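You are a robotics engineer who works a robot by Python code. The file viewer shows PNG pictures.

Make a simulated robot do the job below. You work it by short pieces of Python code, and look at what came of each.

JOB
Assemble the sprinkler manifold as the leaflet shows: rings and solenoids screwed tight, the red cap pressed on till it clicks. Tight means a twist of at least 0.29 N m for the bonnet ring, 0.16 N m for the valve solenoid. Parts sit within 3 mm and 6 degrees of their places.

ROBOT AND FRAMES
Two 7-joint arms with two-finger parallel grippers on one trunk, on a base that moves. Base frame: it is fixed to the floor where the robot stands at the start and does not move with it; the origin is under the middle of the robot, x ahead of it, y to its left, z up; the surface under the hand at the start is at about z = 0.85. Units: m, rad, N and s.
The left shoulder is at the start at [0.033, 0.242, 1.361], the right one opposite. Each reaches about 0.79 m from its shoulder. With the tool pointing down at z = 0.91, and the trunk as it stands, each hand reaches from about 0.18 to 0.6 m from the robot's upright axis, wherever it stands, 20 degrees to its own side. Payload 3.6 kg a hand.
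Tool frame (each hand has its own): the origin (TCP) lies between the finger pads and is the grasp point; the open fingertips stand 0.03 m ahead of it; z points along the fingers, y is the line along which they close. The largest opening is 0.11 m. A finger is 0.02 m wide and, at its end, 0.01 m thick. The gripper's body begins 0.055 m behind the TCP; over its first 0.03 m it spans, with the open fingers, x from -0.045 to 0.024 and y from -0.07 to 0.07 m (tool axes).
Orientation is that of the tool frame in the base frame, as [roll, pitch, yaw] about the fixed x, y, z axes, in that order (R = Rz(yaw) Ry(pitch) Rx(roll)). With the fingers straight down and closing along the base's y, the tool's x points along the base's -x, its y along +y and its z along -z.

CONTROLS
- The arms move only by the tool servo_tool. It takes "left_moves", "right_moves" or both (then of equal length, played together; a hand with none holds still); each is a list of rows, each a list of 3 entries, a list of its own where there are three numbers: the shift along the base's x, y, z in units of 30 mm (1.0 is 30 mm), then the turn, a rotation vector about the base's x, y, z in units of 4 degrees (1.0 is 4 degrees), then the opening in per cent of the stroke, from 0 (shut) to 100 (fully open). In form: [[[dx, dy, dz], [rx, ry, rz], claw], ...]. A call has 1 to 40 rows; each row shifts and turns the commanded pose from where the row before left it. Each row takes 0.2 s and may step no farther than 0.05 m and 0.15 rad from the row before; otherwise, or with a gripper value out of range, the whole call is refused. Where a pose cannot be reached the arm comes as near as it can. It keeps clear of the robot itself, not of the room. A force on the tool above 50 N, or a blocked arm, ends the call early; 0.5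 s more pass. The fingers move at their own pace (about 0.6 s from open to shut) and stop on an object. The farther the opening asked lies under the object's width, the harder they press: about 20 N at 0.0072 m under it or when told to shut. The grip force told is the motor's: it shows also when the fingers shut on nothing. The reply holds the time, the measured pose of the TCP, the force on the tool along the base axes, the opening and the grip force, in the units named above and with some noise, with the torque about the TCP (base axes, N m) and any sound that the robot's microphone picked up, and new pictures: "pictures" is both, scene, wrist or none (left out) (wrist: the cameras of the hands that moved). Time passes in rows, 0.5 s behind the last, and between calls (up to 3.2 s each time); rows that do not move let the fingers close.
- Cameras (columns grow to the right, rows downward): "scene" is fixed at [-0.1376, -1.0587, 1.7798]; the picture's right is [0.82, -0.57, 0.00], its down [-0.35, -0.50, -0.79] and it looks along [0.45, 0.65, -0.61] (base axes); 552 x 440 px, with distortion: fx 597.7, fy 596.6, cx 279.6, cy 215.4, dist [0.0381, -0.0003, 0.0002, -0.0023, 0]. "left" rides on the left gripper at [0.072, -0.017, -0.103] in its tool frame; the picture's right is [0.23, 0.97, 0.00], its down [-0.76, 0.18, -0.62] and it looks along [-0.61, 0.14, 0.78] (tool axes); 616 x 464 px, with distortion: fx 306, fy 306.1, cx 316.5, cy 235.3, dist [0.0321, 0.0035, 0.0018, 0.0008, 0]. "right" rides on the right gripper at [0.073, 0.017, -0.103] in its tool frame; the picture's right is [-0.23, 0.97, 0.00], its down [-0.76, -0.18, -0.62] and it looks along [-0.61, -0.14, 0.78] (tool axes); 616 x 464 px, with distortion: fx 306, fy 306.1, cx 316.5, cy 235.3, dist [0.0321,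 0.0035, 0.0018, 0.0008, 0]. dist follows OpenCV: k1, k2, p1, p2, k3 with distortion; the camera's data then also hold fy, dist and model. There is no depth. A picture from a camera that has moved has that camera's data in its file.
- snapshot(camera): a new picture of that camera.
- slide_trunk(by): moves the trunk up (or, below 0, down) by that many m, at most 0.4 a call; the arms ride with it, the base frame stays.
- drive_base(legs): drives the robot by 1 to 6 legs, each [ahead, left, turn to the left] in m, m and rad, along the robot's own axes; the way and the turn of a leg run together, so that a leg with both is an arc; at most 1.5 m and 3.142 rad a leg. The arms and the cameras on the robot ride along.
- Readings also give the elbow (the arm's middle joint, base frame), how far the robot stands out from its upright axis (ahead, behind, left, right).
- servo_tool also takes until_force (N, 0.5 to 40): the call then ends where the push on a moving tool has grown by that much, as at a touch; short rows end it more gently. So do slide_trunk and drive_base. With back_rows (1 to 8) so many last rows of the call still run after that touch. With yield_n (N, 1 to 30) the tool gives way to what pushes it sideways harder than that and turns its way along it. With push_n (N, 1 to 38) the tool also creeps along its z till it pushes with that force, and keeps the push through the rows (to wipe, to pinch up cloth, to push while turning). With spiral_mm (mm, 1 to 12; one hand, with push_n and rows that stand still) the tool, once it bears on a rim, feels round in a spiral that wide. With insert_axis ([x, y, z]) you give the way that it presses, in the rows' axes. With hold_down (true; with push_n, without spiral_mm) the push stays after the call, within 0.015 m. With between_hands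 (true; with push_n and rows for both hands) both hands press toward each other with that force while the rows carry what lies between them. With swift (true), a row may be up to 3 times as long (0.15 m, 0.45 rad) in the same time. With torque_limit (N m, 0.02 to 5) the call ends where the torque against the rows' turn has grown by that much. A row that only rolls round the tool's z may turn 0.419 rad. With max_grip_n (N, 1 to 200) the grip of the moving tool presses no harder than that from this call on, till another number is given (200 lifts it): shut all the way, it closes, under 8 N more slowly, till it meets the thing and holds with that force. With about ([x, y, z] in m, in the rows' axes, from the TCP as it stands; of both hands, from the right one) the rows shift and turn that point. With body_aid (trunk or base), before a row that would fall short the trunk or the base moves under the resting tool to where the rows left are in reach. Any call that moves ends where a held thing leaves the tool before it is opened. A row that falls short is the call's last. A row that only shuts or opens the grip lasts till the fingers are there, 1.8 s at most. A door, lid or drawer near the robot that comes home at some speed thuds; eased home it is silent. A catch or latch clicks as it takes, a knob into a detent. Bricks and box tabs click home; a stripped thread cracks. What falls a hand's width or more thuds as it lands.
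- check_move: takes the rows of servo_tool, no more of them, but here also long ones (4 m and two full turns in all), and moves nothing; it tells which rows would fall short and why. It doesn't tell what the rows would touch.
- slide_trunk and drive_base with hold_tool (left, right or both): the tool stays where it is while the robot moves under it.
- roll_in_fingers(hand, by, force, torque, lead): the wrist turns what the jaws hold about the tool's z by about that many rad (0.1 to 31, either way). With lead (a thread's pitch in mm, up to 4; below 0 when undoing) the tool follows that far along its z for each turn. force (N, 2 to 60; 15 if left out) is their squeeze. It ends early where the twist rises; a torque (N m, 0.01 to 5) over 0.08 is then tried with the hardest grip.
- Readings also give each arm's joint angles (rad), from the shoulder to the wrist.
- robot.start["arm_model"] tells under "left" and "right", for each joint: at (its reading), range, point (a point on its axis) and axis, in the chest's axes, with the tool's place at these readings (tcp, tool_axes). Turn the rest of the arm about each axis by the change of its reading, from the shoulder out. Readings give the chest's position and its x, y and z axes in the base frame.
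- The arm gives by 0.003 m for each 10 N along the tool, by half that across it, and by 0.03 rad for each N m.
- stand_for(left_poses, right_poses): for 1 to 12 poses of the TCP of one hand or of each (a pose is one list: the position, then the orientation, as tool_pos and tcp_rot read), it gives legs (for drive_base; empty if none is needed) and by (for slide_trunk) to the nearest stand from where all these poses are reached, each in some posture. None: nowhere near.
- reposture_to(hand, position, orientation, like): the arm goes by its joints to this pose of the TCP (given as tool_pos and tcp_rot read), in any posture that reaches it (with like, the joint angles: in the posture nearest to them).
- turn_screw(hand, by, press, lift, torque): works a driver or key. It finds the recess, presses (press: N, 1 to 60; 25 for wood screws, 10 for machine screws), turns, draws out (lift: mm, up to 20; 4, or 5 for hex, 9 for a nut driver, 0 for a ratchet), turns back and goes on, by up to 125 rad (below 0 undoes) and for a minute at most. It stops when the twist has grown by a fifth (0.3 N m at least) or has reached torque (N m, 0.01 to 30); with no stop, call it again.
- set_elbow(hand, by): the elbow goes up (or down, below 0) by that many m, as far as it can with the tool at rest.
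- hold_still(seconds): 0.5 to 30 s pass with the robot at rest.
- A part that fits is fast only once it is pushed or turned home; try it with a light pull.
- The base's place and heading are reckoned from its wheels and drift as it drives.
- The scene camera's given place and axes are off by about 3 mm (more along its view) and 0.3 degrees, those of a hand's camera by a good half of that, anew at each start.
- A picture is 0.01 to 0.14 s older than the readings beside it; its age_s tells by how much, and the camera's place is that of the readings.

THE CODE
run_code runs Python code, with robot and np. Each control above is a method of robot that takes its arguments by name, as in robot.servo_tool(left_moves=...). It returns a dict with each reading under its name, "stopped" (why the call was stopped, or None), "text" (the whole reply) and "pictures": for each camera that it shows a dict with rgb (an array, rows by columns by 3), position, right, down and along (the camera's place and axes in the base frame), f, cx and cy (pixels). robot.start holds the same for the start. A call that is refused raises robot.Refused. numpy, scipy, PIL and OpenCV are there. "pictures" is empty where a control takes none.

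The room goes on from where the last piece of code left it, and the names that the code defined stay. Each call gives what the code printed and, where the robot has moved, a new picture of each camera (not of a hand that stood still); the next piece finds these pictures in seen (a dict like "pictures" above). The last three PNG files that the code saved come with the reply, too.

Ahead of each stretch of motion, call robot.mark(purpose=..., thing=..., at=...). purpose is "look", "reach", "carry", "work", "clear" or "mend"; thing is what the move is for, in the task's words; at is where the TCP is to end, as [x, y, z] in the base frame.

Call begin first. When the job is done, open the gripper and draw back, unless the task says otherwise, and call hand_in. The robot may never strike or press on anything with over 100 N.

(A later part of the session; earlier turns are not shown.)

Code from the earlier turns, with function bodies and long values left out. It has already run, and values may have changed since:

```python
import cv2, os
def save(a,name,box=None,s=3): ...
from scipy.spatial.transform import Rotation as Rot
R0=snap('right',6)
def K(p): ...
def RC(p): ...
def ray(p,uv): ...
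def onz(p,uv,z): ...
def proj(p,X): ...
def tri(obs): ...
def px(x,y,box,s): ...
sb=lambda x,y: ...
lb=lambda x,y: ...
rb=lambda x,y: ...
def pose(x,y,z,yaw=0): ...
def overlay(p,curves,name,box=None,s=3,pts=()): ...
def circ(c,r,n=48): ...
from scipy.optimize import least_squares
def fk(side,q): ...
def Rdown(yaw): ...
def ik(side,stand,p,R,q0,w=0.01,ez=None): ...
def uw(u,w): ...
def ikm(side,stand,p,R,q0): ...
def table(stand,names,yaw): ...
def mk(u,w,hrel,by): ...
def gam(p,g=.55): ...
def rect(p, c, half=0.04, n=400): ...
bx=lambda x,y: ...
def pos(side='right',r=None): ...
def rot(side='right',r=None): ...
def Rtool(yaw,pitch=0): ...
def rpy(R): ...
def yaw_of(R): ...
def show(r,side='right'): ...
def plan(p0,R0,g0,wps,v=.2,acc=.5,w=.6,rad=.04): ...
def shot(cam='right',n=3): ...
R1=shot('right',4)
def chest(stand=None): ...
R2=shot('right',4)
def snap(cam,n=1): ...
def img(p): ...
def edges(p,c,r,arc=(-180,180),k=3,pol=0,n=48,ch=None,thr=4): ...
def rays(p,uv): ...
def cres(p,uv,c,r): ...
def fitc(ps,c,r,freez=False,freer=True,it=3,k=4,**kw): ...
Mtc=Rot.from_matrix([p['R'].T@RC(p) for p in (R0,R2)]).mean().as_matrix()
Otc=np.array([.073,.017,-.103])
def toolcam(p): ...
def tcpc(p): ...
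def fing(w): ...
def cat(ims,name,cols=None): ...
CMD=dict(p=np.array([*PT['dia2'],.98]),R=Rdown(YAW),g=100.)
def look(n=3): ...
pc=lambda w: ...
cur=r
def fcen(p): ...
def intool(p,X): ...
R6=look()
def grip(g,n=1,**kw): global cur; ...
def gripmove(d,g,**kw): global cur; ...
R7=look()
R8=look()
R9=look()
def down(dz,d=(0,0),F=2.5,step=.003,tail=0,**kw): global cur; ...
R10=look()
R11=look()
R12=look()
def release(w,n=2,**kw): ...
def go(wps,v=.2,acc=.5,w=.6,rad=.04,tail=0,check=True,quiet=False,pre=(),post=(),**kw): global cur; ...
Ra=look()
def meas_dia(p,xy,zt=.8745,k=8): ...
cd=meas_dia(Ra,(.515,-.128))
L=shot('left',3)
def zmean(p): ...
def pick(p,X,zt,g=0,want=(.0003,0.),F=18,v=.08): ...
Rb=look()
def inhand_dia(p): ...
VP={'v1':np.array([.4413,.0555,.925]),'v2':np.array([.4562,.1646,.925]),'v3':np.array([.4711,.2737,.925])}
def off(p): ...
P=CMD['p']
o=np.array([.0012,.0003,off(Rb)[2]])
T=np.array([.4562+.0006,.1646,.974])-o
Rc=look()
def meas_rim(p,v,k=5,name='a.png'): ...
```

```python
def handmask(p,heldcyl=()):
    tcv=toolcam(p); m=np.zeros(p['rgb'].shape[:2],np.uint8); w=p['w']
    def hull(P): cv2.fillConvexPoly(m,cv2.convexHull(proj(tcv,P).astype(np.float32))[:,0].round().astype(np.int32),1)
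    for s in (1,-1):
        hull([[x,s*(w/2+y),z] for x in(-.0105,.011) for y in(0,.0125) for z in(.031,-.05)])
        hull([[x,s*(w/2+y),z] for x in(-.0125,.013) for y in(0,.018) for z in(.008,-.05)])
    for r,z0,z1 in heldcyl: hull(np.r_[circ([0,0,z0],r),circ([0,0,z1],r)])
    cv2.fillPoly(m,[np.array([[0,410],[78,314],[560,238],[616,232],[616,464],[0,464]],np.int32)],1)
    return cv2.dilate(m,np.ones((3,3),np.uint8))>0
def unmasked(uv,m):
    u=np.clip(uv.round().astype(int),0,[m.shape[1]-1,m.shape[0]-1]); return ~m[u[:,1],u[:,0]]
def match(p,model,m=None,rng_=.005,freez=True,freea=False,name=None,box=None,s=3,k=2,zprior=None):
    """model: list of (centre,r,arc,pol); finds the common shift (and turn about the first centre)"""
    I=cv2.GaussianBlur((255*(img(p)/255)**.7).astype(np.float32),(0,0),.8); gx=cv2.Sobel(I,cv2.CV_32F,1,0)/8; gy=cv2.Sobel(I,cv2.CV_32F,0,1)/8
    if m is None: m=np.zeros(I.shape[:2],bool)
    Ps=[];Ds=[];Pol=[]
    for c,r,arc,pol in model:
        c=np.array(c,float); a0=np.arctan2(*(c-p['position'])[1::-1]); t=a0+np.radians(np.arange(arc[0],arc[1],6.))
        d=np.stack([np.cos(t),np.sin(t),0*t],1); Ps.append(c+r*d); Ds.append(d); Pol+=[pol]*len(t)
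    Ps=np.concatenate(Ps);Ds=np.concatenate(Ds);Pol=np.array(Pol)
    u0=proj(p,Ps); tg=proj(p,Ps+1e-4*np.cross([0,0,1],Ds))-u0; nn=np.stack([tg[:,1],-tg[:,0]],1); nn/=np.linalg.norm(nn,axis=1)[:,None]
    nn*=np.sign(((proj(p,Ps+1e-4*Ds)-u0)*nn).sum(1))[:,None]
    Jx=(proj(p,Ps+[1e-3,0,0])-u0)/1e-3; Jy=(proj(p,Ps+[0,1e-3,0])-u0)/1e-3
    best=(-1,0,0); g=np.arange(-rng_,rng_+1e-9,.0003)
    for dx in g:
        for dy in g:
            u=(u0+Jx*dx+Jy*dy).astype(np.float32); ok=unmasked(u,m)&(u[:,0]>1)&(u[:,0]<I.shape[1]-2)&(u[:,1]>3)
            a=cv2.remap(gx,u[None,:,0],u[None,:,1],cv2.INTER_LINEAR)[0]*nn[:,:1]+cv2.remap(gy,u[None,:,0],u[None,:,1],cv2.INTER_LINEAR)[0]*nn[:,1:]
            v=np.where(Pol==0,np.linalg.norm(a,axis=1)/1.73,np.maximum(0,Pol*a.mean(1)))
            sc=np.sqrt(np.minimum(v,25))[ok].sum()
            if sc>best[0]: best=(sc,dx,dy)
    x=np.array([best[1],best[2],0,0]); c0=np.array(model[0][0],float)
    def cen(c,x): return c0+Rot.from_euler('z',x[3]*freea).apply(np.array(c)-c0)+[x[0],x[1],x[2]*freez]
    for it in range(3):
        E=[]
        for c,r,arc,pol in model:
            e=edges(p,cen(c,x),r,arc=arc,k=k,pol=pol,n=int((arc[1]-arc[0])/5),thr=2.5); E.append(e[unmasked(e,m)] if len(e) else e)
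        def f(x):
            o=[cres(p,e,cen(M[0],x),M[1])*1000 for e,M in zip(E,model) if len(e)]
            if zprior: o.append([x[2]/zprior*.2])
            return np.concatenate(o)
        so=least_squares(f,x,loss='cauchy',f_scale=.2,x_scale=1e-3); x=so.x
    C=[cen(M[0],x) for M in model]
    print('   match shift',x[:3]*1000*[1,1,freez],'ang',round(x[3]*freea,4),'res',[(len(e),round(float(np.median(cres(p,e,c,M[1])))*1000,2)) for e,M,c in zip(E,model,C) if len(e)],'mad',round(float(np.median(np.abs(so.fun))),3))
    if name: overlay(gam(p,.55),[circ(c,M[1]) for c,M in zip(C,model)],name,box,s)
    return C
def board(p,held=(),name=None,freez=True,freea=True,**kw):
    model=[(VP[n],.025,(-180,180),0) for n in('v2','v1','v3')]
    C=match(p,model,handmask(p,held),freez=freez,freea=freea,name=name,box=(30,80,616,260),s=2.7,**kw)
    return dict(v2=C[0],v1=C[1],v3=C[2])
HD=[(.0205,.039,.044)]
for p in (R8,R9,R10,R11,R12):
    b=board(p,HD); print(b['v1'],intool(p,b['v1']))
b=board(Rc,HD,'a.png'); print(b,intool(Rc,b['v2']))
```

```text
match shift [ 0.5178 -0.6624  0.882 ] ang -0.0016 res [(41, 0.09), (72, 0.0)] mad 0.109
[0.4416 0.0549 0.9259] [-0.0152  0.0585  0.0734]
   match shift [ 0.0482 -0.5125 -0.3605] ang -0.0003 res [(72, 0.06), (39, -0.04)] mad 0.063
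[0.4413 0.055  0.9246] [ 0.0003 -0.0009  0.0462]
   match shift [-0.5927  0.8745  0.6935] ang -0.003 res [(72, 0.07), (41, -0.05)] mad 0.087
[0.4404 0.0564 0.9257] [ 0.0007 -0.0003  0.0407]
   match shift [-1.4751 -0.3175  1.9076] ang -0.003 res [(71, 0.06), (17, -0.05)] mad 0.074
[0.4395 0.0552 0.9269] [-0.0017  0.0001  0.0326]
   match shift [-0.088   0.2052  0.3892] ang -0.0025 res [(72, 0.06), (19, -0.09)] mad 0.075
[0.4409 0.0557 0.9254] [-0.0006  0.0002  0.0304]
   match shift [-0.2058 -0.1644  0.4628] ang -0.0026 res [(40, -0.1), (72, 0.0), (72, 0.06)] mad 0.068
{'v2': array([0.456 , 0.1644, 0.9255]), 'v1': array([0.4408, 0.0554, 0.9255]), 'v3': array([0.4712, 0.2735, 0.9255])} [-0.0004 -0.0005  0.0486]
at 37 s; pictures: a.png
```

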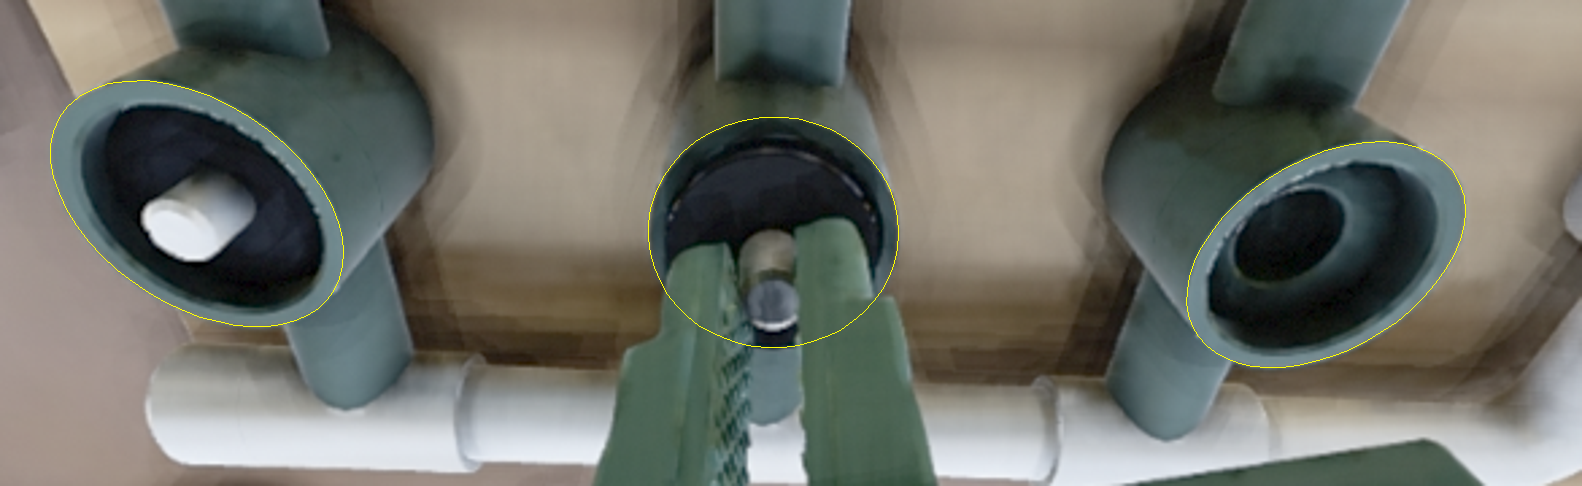

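```python
def corr(p,X,h):
    """base xy shift that puts the held axis (tool xy h) over X"""
    o=intool(p,X); d=p['Rc']@np.array([o[0]-h[0],o[1]-h[1],0]); print('   corr',d[:2]*1000); return d[:2]
down(.022,corr(Rc,b['v2'],(.0006,-.0003)),F=4,step=.0025)
Rd=look(); b=board(Rd,HD); print(intool(Rd,b['v2'])); inhand_dia(Rd)
overlay(gam(Rd,.45),[circ(b['v2'],.025)],'a.png',(250,110,390,240),6);
```

```text
corr [ 1.0586 -0.0692]
t39.2 stop=stopped in row 9 (right hand): the force on the tool changed by as much as was asked; the commanded pose now lies on the row's line, as far along as the tool got pos=[0.4562 0.1645 0.9561] yaw=0.140 z=[ 0.002  0.001 -1.   ] F=[-1.0, -0.3, 0.8] M=[0.07, -0.02, 0.01] w=0.0111 gf=18.1
   q [1.114, 0.117, -1.318, 1.667, 1.82, -2.217, 2.072] el [0.3885, -0.1154, 1.0995] chest [0.0992, 0.1362, 1.2591]
    right joints allow a turn about the tool's z of : [1.047, -5.236]
    stopped in row 9 (right hand) : the force on the tool changed by as much as was asked; the commanded pose now lies on the row's line, as far along as the tool got
   went [  3.1   0.2 -18.7]
   cam-tcp [0.4568 0.1645 0.9565] -cmd [ 0.1547  0.2327 -2.1969] read-cmd [-0.4586  0.2692 -2.569 ] zc [ 0.0024  0.0012 -1.    ]
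   match shift [-1.2255 -0.5657  0.7802] ang -0.0025 res [(35, -0.0), (70, 0.05), (71, 0.01)] mad 0.062
[ 0.002  -0.0002  0.0307]
   in hand (tool frame) top [ 0.0001 -0.0005  0.0249] 0.06 base [ 0.0005 -0.0007  0.0399] 0.07
at 39 s; pictures: scene, right, a.png
```

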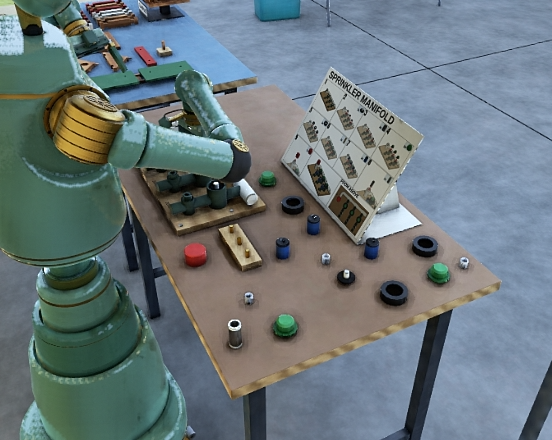

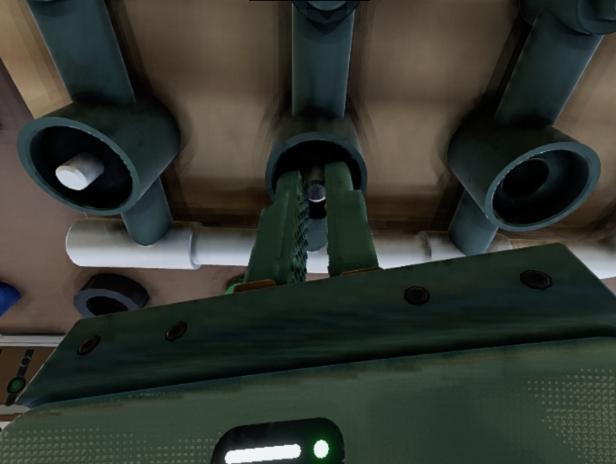

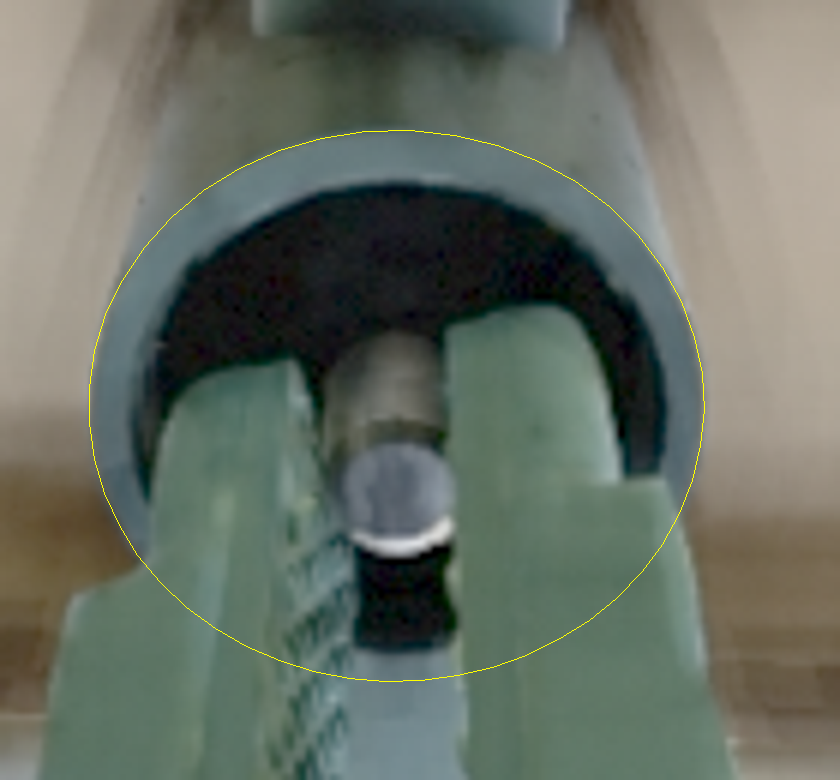

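```python
robot.mark(purpose='clear',thing='second diaphragm',at=list(CMD['p']+[0,0,.03]))
grip(pc(.0165),1)
robot.mark(purpose='reach',thing='third diaphragm',at=[0.544,-0.338,0.90])
P=CMD['p']; T=np.array([.5435,-.338,.932])
go([(P+[0,0,.04],None,pc(.0165)),([.49,-.1,.99],None,pc(.024)),(T+[0,0,.035],None,pc(.024)),(T,None,pc(.024))],v=.24,rad=.04,tail=1)
Ra=look(); cd=meas_dia(Ra,(.5445,-.338))
cur=robot.hold_still(seconds=.5); Ra=look(); cd=meas_dia(Ra,cd[:2])
```

```text
t39.9 stop=None pos=[0.4565 0.1647 0.9558] yaw=0.140 z=[ 0.002  0.001 -1.   ] F=[-0.8, 0.8, 0.8] M=[0.04, 0.0, 0.03] w=0.0168 gf=0.0
   q [1.114, 0.117, -1.318, 1.665, 1.82, -2.217, 2.068] el [0.3885, -0.1154, 1.0995] chest [0.0994, 0.1362, 1.2591]
    right joints allow a turn about the tool's z of : [1.047, -5.236]
    right_mean force : [0.07, 0.38, 0.81]
t43.4 stop=None pos=[ 0.5429 -0.3374  0.9263] yaw=0.144 z=[ 0.001  0.004 -1.   ] F=[0.4, -0.1, -0.8] M=[-0.05, -0.02, -0.01] w=0.0241 gf=0.0
   q [0.777, 0.995, -0.674, 1.36, 1.742, -1.909, 0.63] el [0.2543, -0.358, 1.1329] chest [0.0989, 0.1356, 1.2609]
    right joints allow a turn about the tool's z of : [2.269, -3.665]
   cam-tcp [ 0.5427 -0.3379  0.9266] -cmd [-0.8336  0.0617 -5.4314] read-cmd [-0.6  0.6 -5.7] zc [-0.0003  0.0021 -1.    ]
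pin [ 0.5441 -0.3392  0.8745] 0.11 base [ 0.5438 -0.3392  0.8595] 0.05 disc [ 0.5439 -0.3392  0.858 ] 0.02087 0.22 tool [-0.001  -0.0015  0.0671]
   cam-tcp [ 0.5427 -0.3378  0.9266] -cmd [-0.8111  0.1788 -5.4102] read-cmd [-0.6  0.8 -5.7] zc [-0.      0.0013 -1.    ]
pin [ 0.5441 -0.3393  0.8745] 0.06 base [ 0.5438 -0.3392  0.8595] 0.06 disc [ 0.5439 -0.3392  0.858 ] 0.02089 0.19 tool [-0.0009 -0.0016  0.0671]
at 44 s; pictures: scene, right, a.png
```

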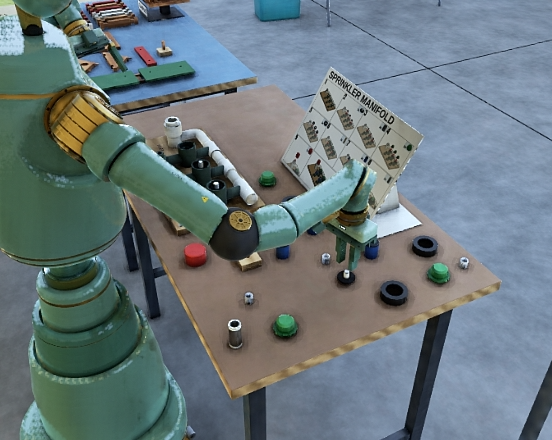

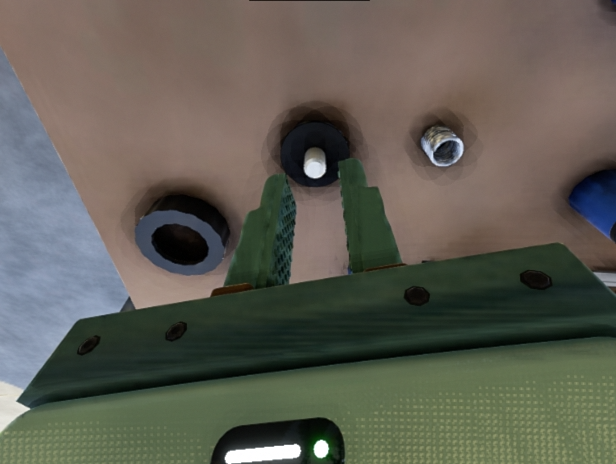

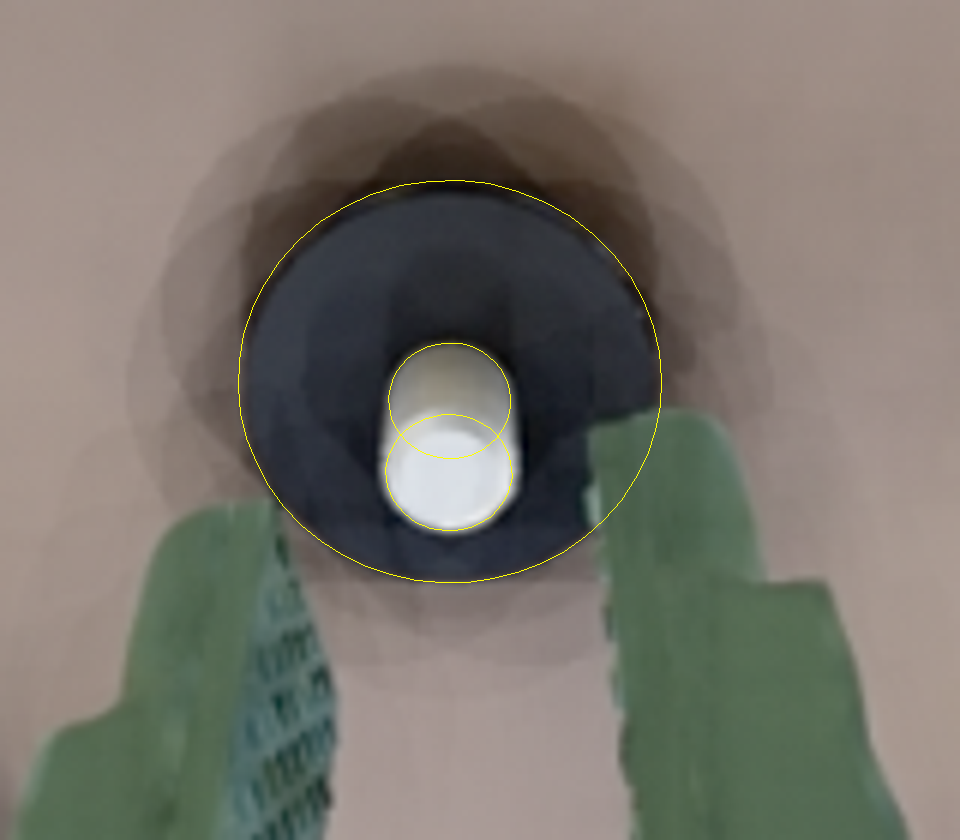

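```python
Rspr_a=Ra
pick(Ra,cd,.8988,want=(.0003,-.0004))
Rb=look(); h=inhand_dia(Rb); Rspr_b=Rb
def sync(p,xy=False):
    m=(p['tc']+p['tcp'])/2
    CMD['p'][2]=m[2]
    if xy: CMD['p'][:2]=m[:2]
sync(Rb)
assert 0.009<cur['right_grip_width']<0.013
robot.mark(purpose='carry',thing='third diaphragm into the last valve',at=[0.471,0.274,0.956])
P=CMD['p']; T=np.array([.4708,.2735,.974])
go([(P+[0,0,.06],None,0),([.50,-.05,1.01],None,0),(T+[0,0,.036],None,0),(T,None,0)],v=.24,rad=.03,tail=1)
Rc=look(); b=board(Rc,HD,'a.png'); print(b,intool(Rc,b['v3'])); h=inhand_dia(Rc)
```

```text
shift [  1.398   -1.006  -27.6449]
t45.9 stop=None pos=[ 0.5449 -0.3397  0.9007] yaw=0.144 z=[ 0.001  0.004 -1.   ] F=[-0.1, 0.8, 0.0] M=[0.0, -0.02, -0.01] w=0.0108 gf=18.3
   q [0.752, 0.955, -0.674, 1.293, 1.676, -1.841, 0.564] el [0.2569, -0.3526, 1.1189] chest [0.0989, 0.1356, 1.2609]
    right joints allow a turn about the tool's z of : [2.443, -3.491]
    right_mean force : [-0.09, -0.19, -0.03]
   cam-tcp [ 0.5462 -0.3401  0.9011] -cmd [ 1.2768 -1.1284 -3.3021] read-cmd [ 0.002  -0.694  -3.6551] zc [ 0.0009  0.0023 -1.    ]
   in hand (tool frame) top [ 0.0001 -0.0005  0.0249] 0.06 base [ 0.0005 -0.0001  0.0399] 0.06
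t50.0 stop=None pos=[0.4699 0.2718 0.9729] yaw=0.144 z=[ 0.002  0.002 -1.   ] F=[0.2, -0.1, -0.4] M=[-0.01, -0.03, -0.01] w=0.0108 gf=17.8
   q [1.196, -0.243, -1.318, 1.227, 1.759, -2.15, 1.969] el [0.3874, 0.0001, 1.1341] chest [0.0979, 0.1362, 1.2602]
    right joints allow a turn about the tool's z of : [1.047, -4.887]
   cam-tcp [0.4704 0.2724 0.9741] -cmd [-0.4114 -1.0807  0.1384] read-cmd [-0.9 -1.7 -1.1] zc [ 0.002   0.0014 -1.    ]
   match shift [-0.682  -0.345   0.6058] ang -0.0039 res [(72, 0.06), (39, -0.0)] mad 0.072
{'v2': array([0.4555, 0.1643, 0.9256]), 'v1': array([0.4402, 0.0552, 0.9256]), 'v3': array([0.4708, 0.2733, 0.9256])} [-0.0005  0.0007  0.0485]
   in hand (tool frame) top [ 0.     -0.0006  0.0249] 0.05 base [ 0.0004 -0.0001  0.0399] 0.05
at 50 s; pictures: scene, right, a.png
```

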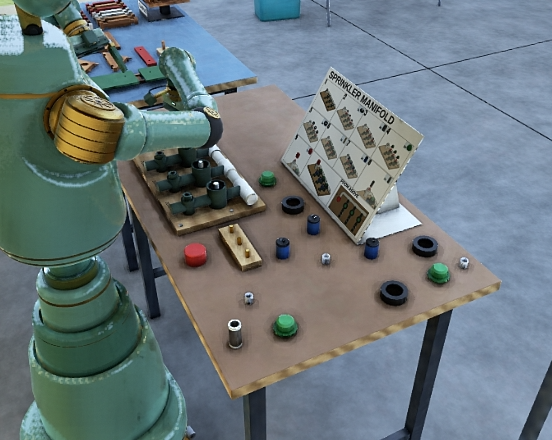

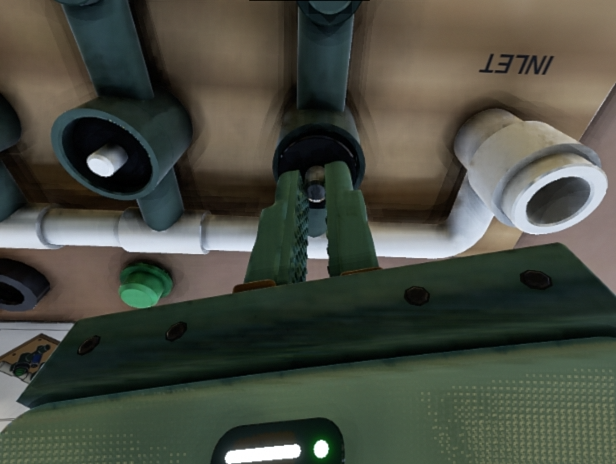

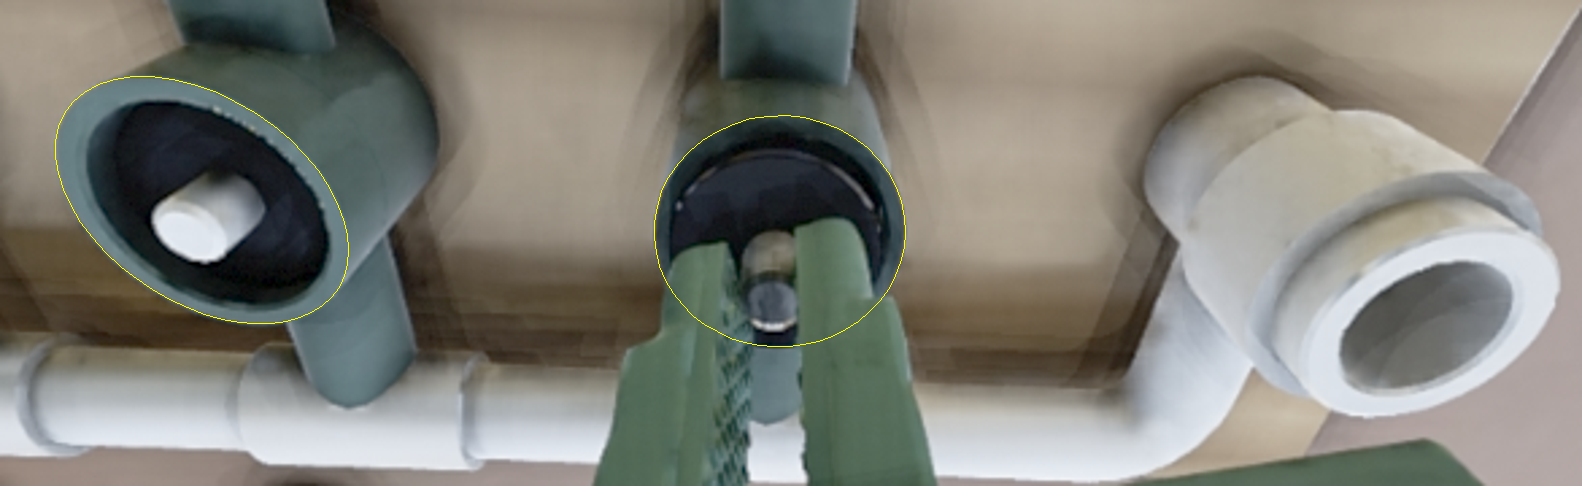

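```python
Rv3=Rc
down(.022,corr(Rc,b['v3'],(.0004,-.0002))+.4*off(Rc)[:2],F=4,step=.0025)
Rd=look(); b=board(Rd,HD); print(intool(Rd,b['v3'])); inhand_dia(Rd); sync(Rd)
ims=[overlay(gam(Rd,.45),[circ(b['v3'],.025)],None,(250,110,390,240),5)]
# spring geometry from the pictures taken on the way
for p,c in [(Rspr_a,(.5445,-.2665,.865)),(Rspr_b,(.5445,-.2665,.865)),(R6,(.329,-.274,.865))]:
    u,v=proj(p,c)[0].astype(int); ims.append(overlay(gam(p,.8),[],None,(u-40,v-40,u+40,v+40),9))
cat(ims,'a.png',2)
```

```text
corr [0.7268 1.0652]
t52.4 stop=stopped in row 9 (right hand): the force on the tool changed by as much as was asked; the commanded pose now lies on the row's line, as far along as the tool got pos=[0.4709 0.275  0.9563] yaw=0.144 z=[-0.     0.002 -1.   ] F=[-0.9, -1.2, -0.6] M=[-0.01, 0.05, -0.01] w=0.0104 gf=17.4
   q [1.164, -0.253, -1.325, 1.185, 1.702, -2.105, 1.915] el [0.3838, 0.0002, 1.1297] chest [0.0977, 0.136, 1.2602]
    right joints allow a turn about the tool's z of : [1.047, -4.887]
    stopped in row 9 (right hand) : the force on the tool changed by as much as was asked; the commanded pose now lies on the row's line, as far along as the tool got
   went [  1.    3.2 -16.6]
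   cam-tcp [0.4721 0.2736 0.9583] -cmd [ 0.8211 -0.3982  0.8976] read-cmd [-0.3645  0.9909 -1.1   ] zc [ 0.0001  0.0011 -1.    ]
   match shift [-0.8262 -0.6268  1.9666] ang -0.0038 res [(72, 0.05), (37, -0.0)] mad 0.07
[ 0.0015 -0.0004  0.0313]
   in hand (tool frame) top [-0.0001 -0.0004  0.0249] 0.06 base [ 0.0002 -0.0005  0.0399] 0.05
at 52 s; pictures: scene, right, a.png
```

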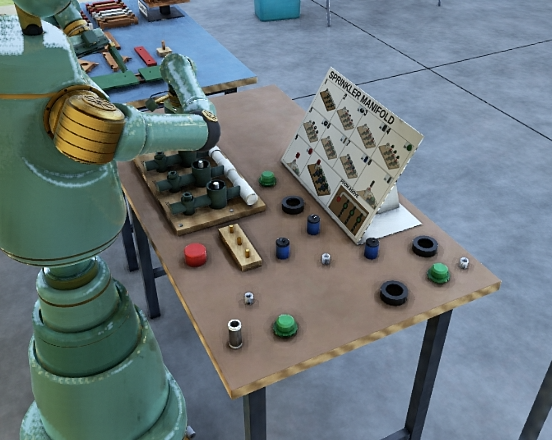

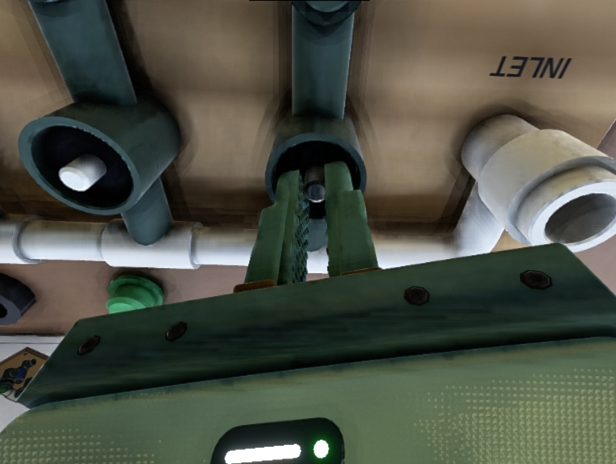

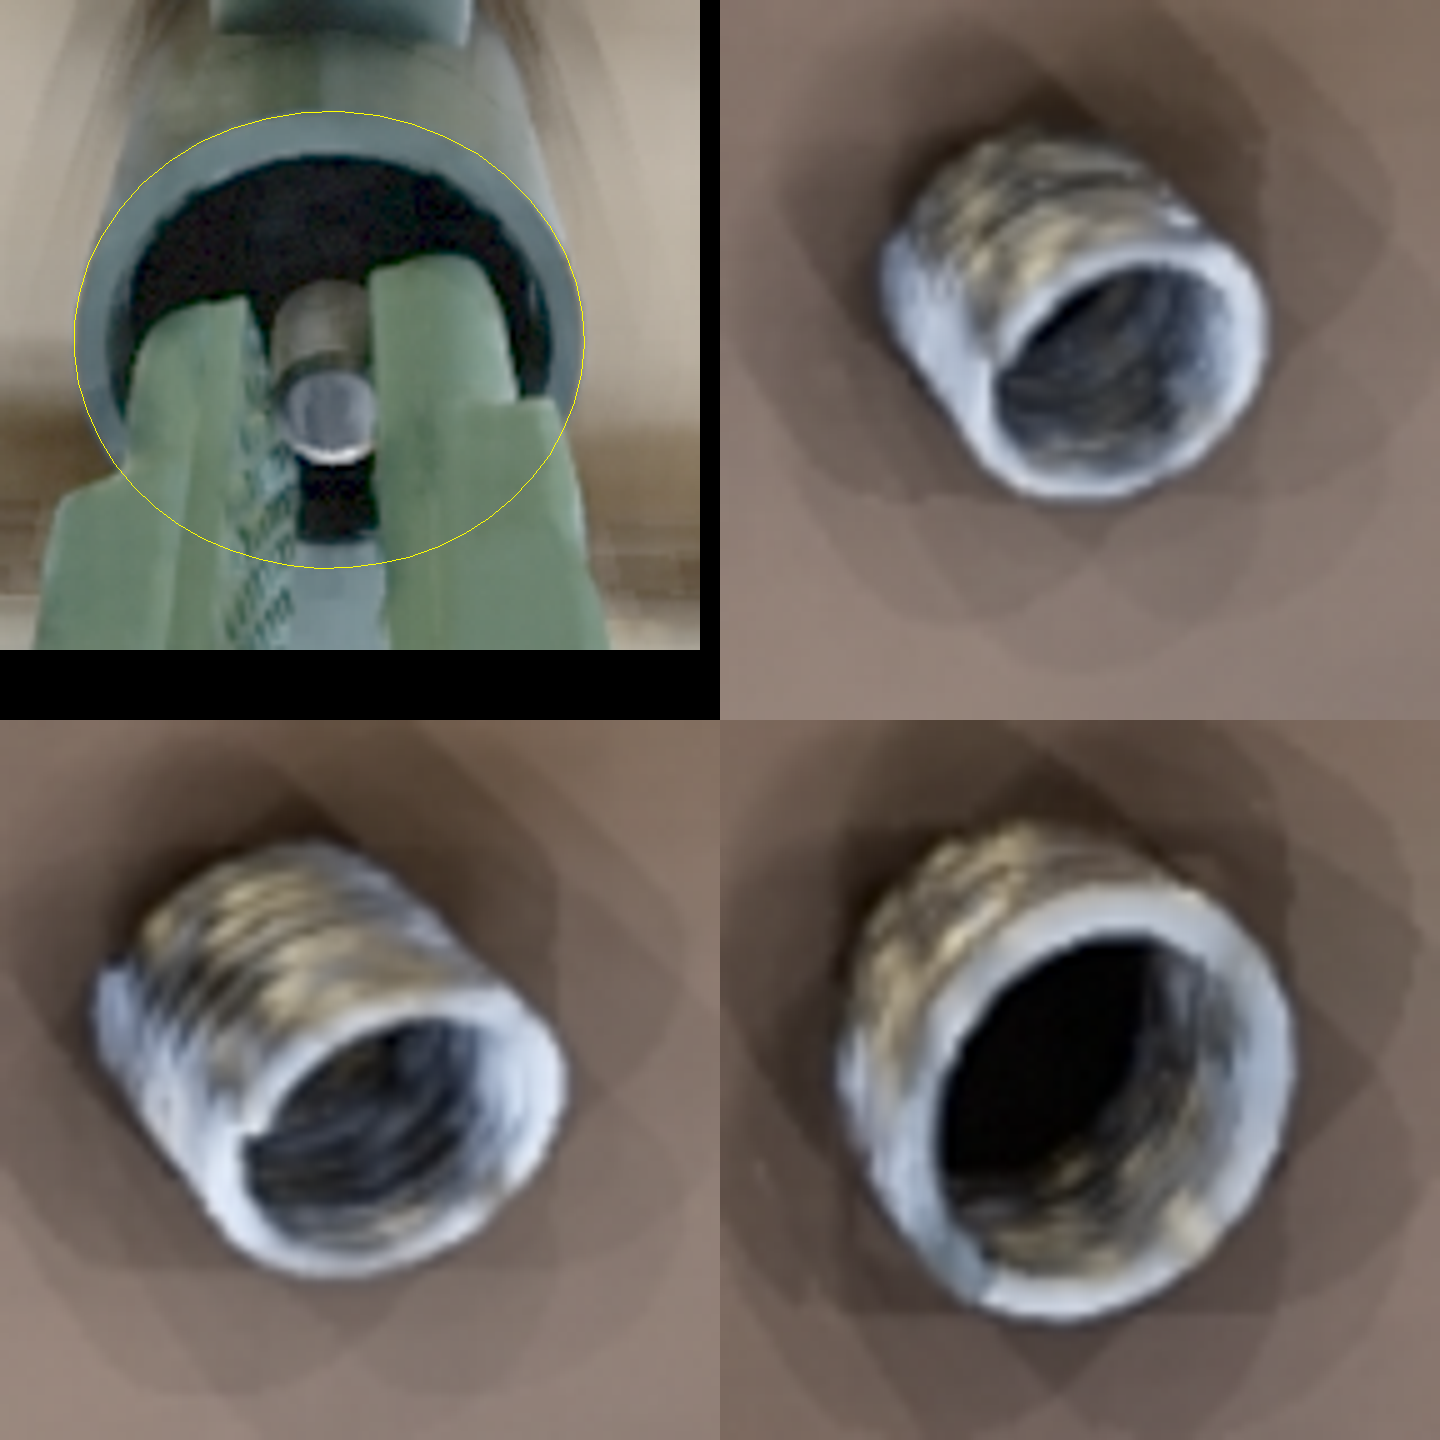

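```python
def pm(p):
    """the picture with its camera moved to the mean of both pose readings"""
    q=dict(p); q['position']=p['position']+(p['tcp']-tcpc(p)[0])/2; return q
s1=[pm(p) for p in (Rspr_a,Rspr_b,R2)]
c,r_,e,E=fitc(s1,[.5445,-.2667,.871],.0095,freez=True,arc=(-100,100),pol=-1,k=4); print('spr1 top',c,r_,e)
s2=[pm(p) for p in (R6,R7,R1,R0)]
c2,r2,e,E=fitc(s2,[.329,-.274,.871],.0095,freez=True,arc=(-120,120),pol=-1,k=5); print('spr2 top',c2,r2,e)
ims=[]
for p,cc in [(s1[1],c),(s1[2],c),(s2[0],c2),(pm(R8),c)]:
    u,v=proj(p,cc-[0,0,.01])[0].astype(int)
    ims.append(overlay(gam(p,.8),[circ(cc,r_),circ(cc,.007),(circ([*cc[:2],.85],r_),'red')],None,(u-35,v-35,u+35,v+35),9))
cat(ims,'a.png',2)
```

```text
spr1 top [ 0.5425 -0.2671  0.8705] 0.008616076174433968 0.17894368267719515
spr2 top [ 0.3285 -0.2745  0.8696] 0.008699537941260823 0.1258748333667053
at 52 s; pictures: a.png
```

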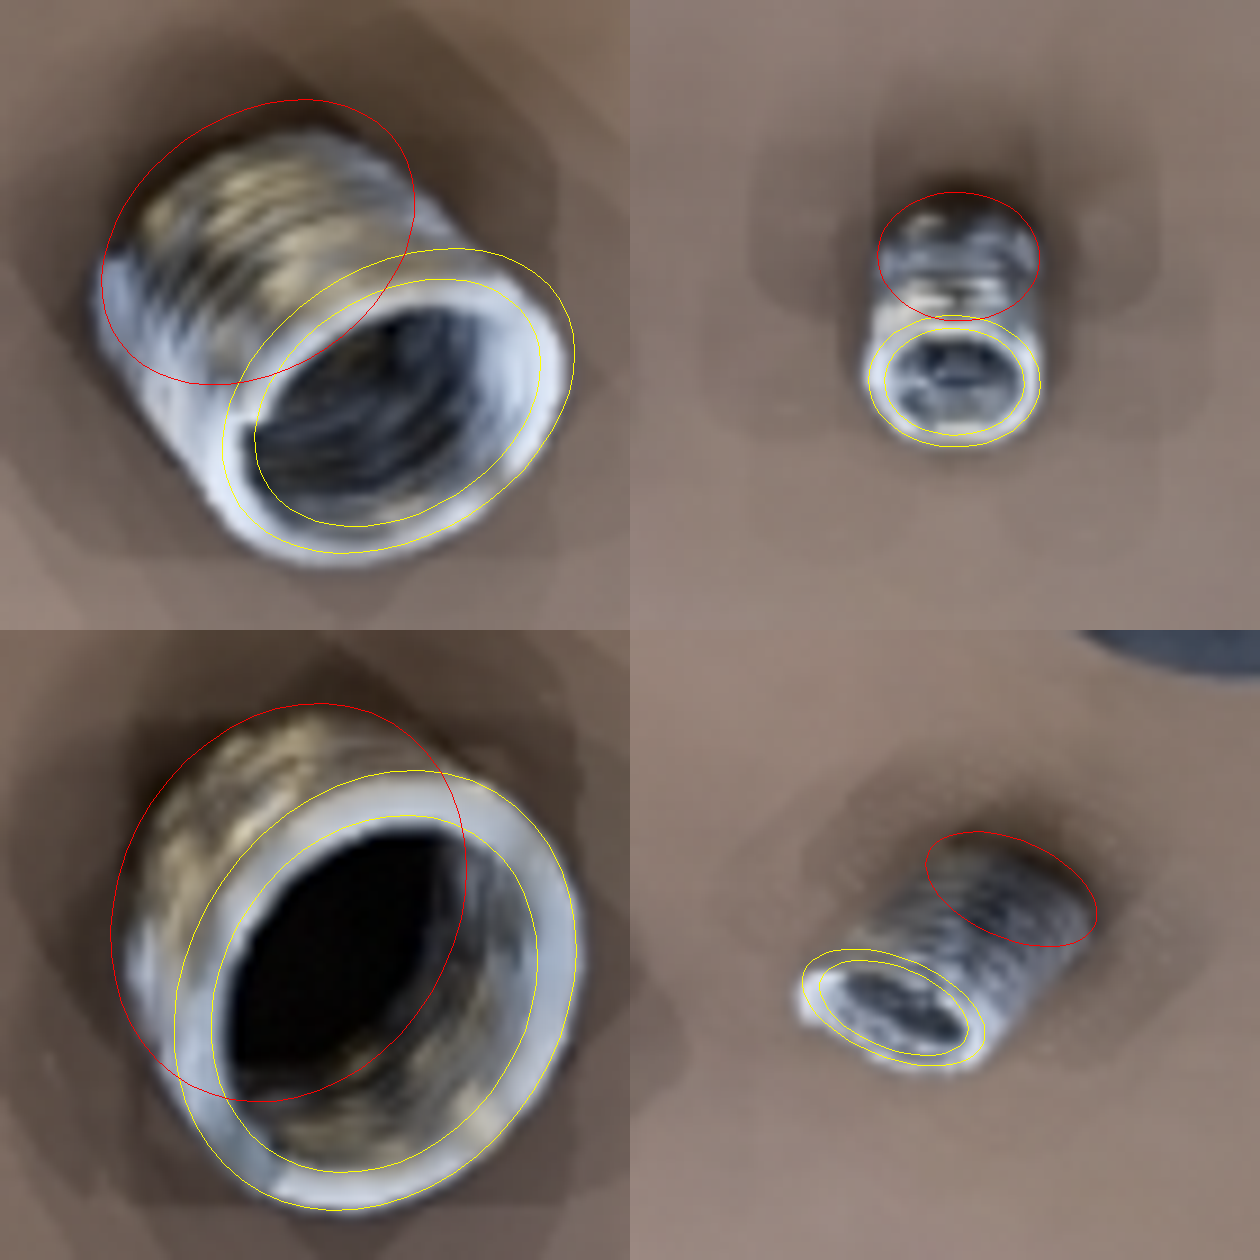

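```python
robot.mark(purpose='clear',thing='third diaphragm',at=list(CMD['p']+[0,0,.03]))
grip(pc(.0165),1)
robot.mark(purpose='reach',thing='first spring',at=[0.543,-0.267,0.891])
P=CMD['p']; T=np.array([.5425,-.267,.924])
go([(P+[0,0,.04],None,pc(.0165)),([.50,-.05,.99],None,pc(.03)),(T+[0,0,.04],None,pc(.03)),(T,None,pc(.03))],v=.24,rad=.04,tail=1)
Ra=look(); sync(Ra)
def meas_spr(p,xy,zt=.8703,name='a.png',rng_=.005):
    C=match(p,[([*xy,zt],.0087,(-110,110),-1),([*xy,zt],.0066,(100,260),1),([*xy,zt-.0195],.0087,(110,250),-1)],handmask(p),freez=False,rng_=rng_,name=name,box=(250,100,390,230),s=6)
    print('   spring',C[0],'tool',intool(p,C[0])); return C[0]
cs=meas_spr(Ra,(.543,-.267))
L=shot('left',3); save(gam(L,.6)['rgb'][::-1,::-1],'b.png',(250,260,400,380),7)
```

```text
t52.9 stop=None pos=[0.4716 0.2746 0.9575] yaw=0.144 z=[-0.001 -0.001 -1.   ] F=[-0.1, 0.2, -0.1] M=[0.03, 0.02, -0.02] w=0.0166 gf=0.2
   q [1.166, -0.255, -1.323, 1.182, 1.705, -2.107, 1.915] el [0.382, 0.0027, 1.1286] chest [0.0978, 0.1361, 1.2602]
    right joints allow a turn about the tool's z of : [1.047, -4.887]
    right_mean force : [-0.31, -0.13, -0.42]
t56.7 stop=None pos=[ 0.5437 -0.2658  0.9241] yaw=0.143 z=[-0.003 -0.003 -1.   ] F=[0.1, 1.0, -0.3] M=[-0.02, -0.02, 0.0] w=0.0297 gf=0.2
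   q [0.805, 0.935, -0.764, 1.51, 1.738, -1.953, 0.866] el [0.2665, -0.345, 1.1228] chest [0.0978, 0.1358, 1.2599]
    right joints allow a turn about the tool's z of : [2.094, -3.84]
   cam-tcp [ 0.5456 -0.2666  0.9242] -cmd [3.1149 0.4015 0.2211] read-cmd [1.2 1.2 0.1] zc [-0.0026 -0.0026 -1.    ]
   match shift [ 1.5723 -0.5871  0.    ] ang 0.0 res [(44, -0.26), (32, -0.05), (18, -0.4)] mad 0.168
   spring [ 0.5446 -0.2676  0.8703] tool [ 0.001  -0.0007  0.0539]
at 57 s; pictures: scene, right, a.png, b.png
```

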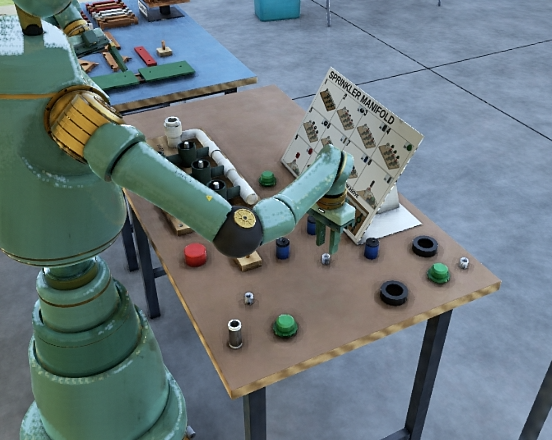

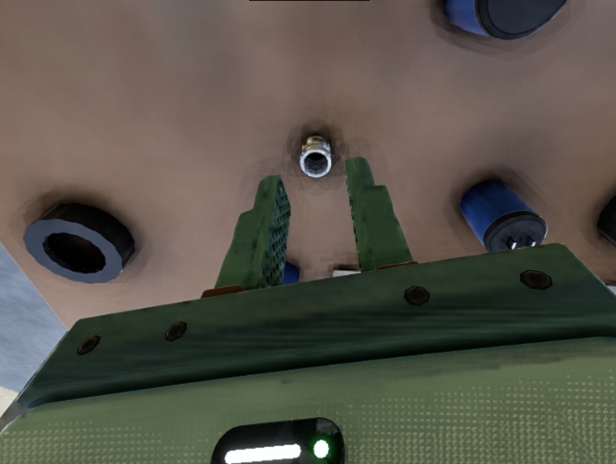

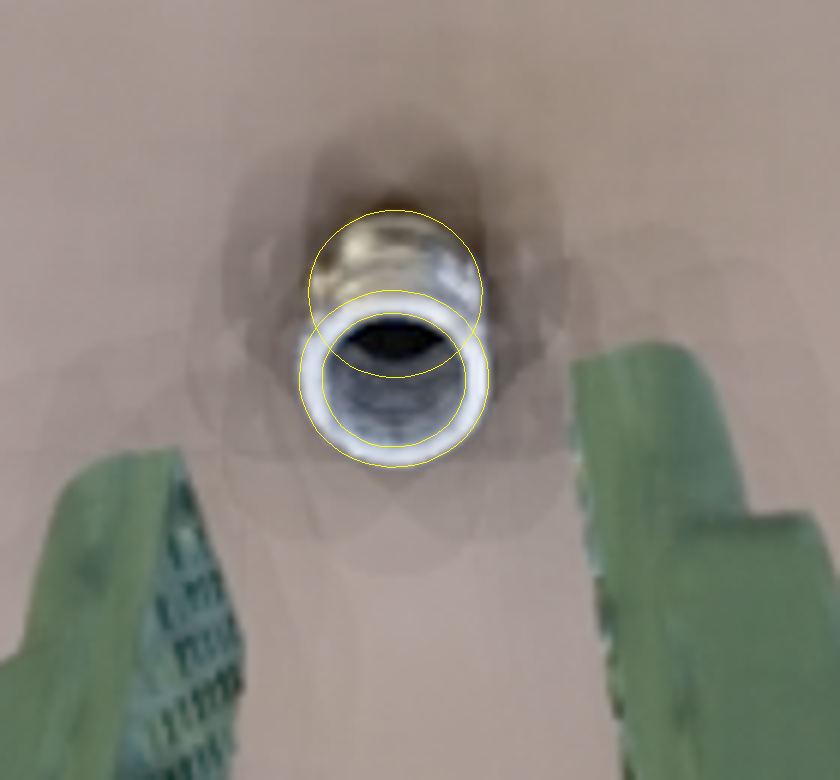

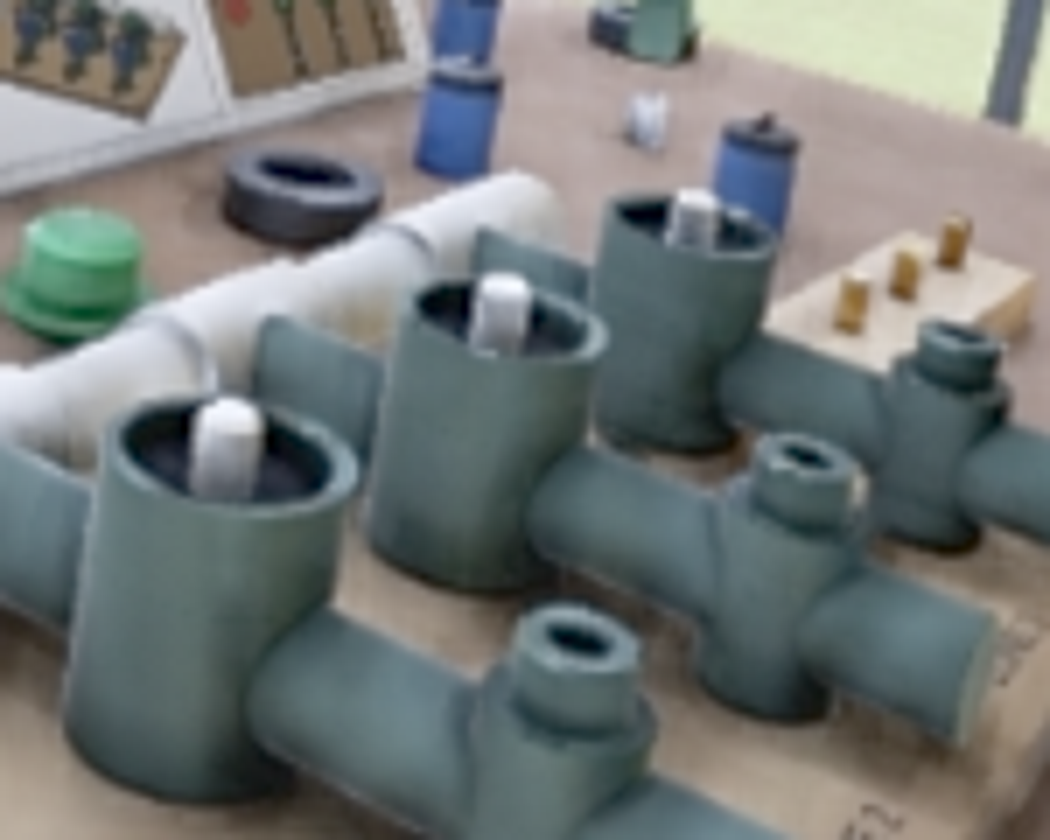

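```python
FL=np.diag([1,-1,-1.])
def upright(p):
    f=dict(p); f['position']=FL@Otc; f['right'],f['down'],f['along']=(FL@Mtc).T; return f
pick(Ra,cs,.891,want=(.0003,-.0004),F=15)
Rb=look(); sync(Rb)
def inhand_spr(p,dep,name='a.png'):
    f=upright(p); m=handmask(p)
    C=match(f,[([0,0,-dep],.0085,(-110,110),-1),([0,0,-dep],.0066,(100,260),1)],m,freez=False,rng_=.003)
    C2=match(f,[([C[0][0],C[0][1],-dep-.0195],.0084,(110,250),-1)],m,freez=False,rng_=.001)
    if name: overlay(gam(f,.6),[circ(C[0],.0085),circ(C[0],.0066),(circ(C2[0],.0084),'red')],name,(270,130,370,230),8)
    print('   in hand top',FL@C[0],'bottom',FL@C2[0]); return FL@C[0],FL@C2[0]
dep=zmean(Rb)-.8703; h=inhand_spr(Rb,dep)
```

```text
shift [ -0.7771  -0.4923 -33.1606]
t58.8 stop=None pos=[ 0.5415 -0.2679  0.8906] yaw=0.143 z=[-0.001  0.    -1.   ] F=[-0.7, -0.6, -0.1] M=[-0.01, 0.02, 0.0] w=0.0154 gf=12.3
   q [0.749, 0.906, -0.759, 1.452, 1.653, -1.855, 0.784] el [0.2633, -0.3399, 1.1077] chest [0.098, 0.1358, 1.2599]
    right joints allow a turn about the tool's z of : [2.094, -3.665]
    right_mean force : [-0.19, 0.02, 0.01]
   cam-tcp [ 0.5424 -0.2685  0.8918] -cmd [ 0.7112 -1.0183  0.8108] read-cmd [-0.2229 -0.4077 -0.4   ] zc [-0.0023  0.0027 -1.    ]
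   match shift [-2.1014  0.331   0.    ] ang 0.0 res [(14, -0.05), (21, -0.01)] mad 0.055
   match shift [-0.0788  0.1871  0.    ] ang 0.0 res [(20, 0.01)] mad 0.049
   in hand top [-0.0021 -0.0003  0.0209] bottom [-0.0022 -0.0005  0.0404]
at 59 s; pictures: scene, right, a.png
```

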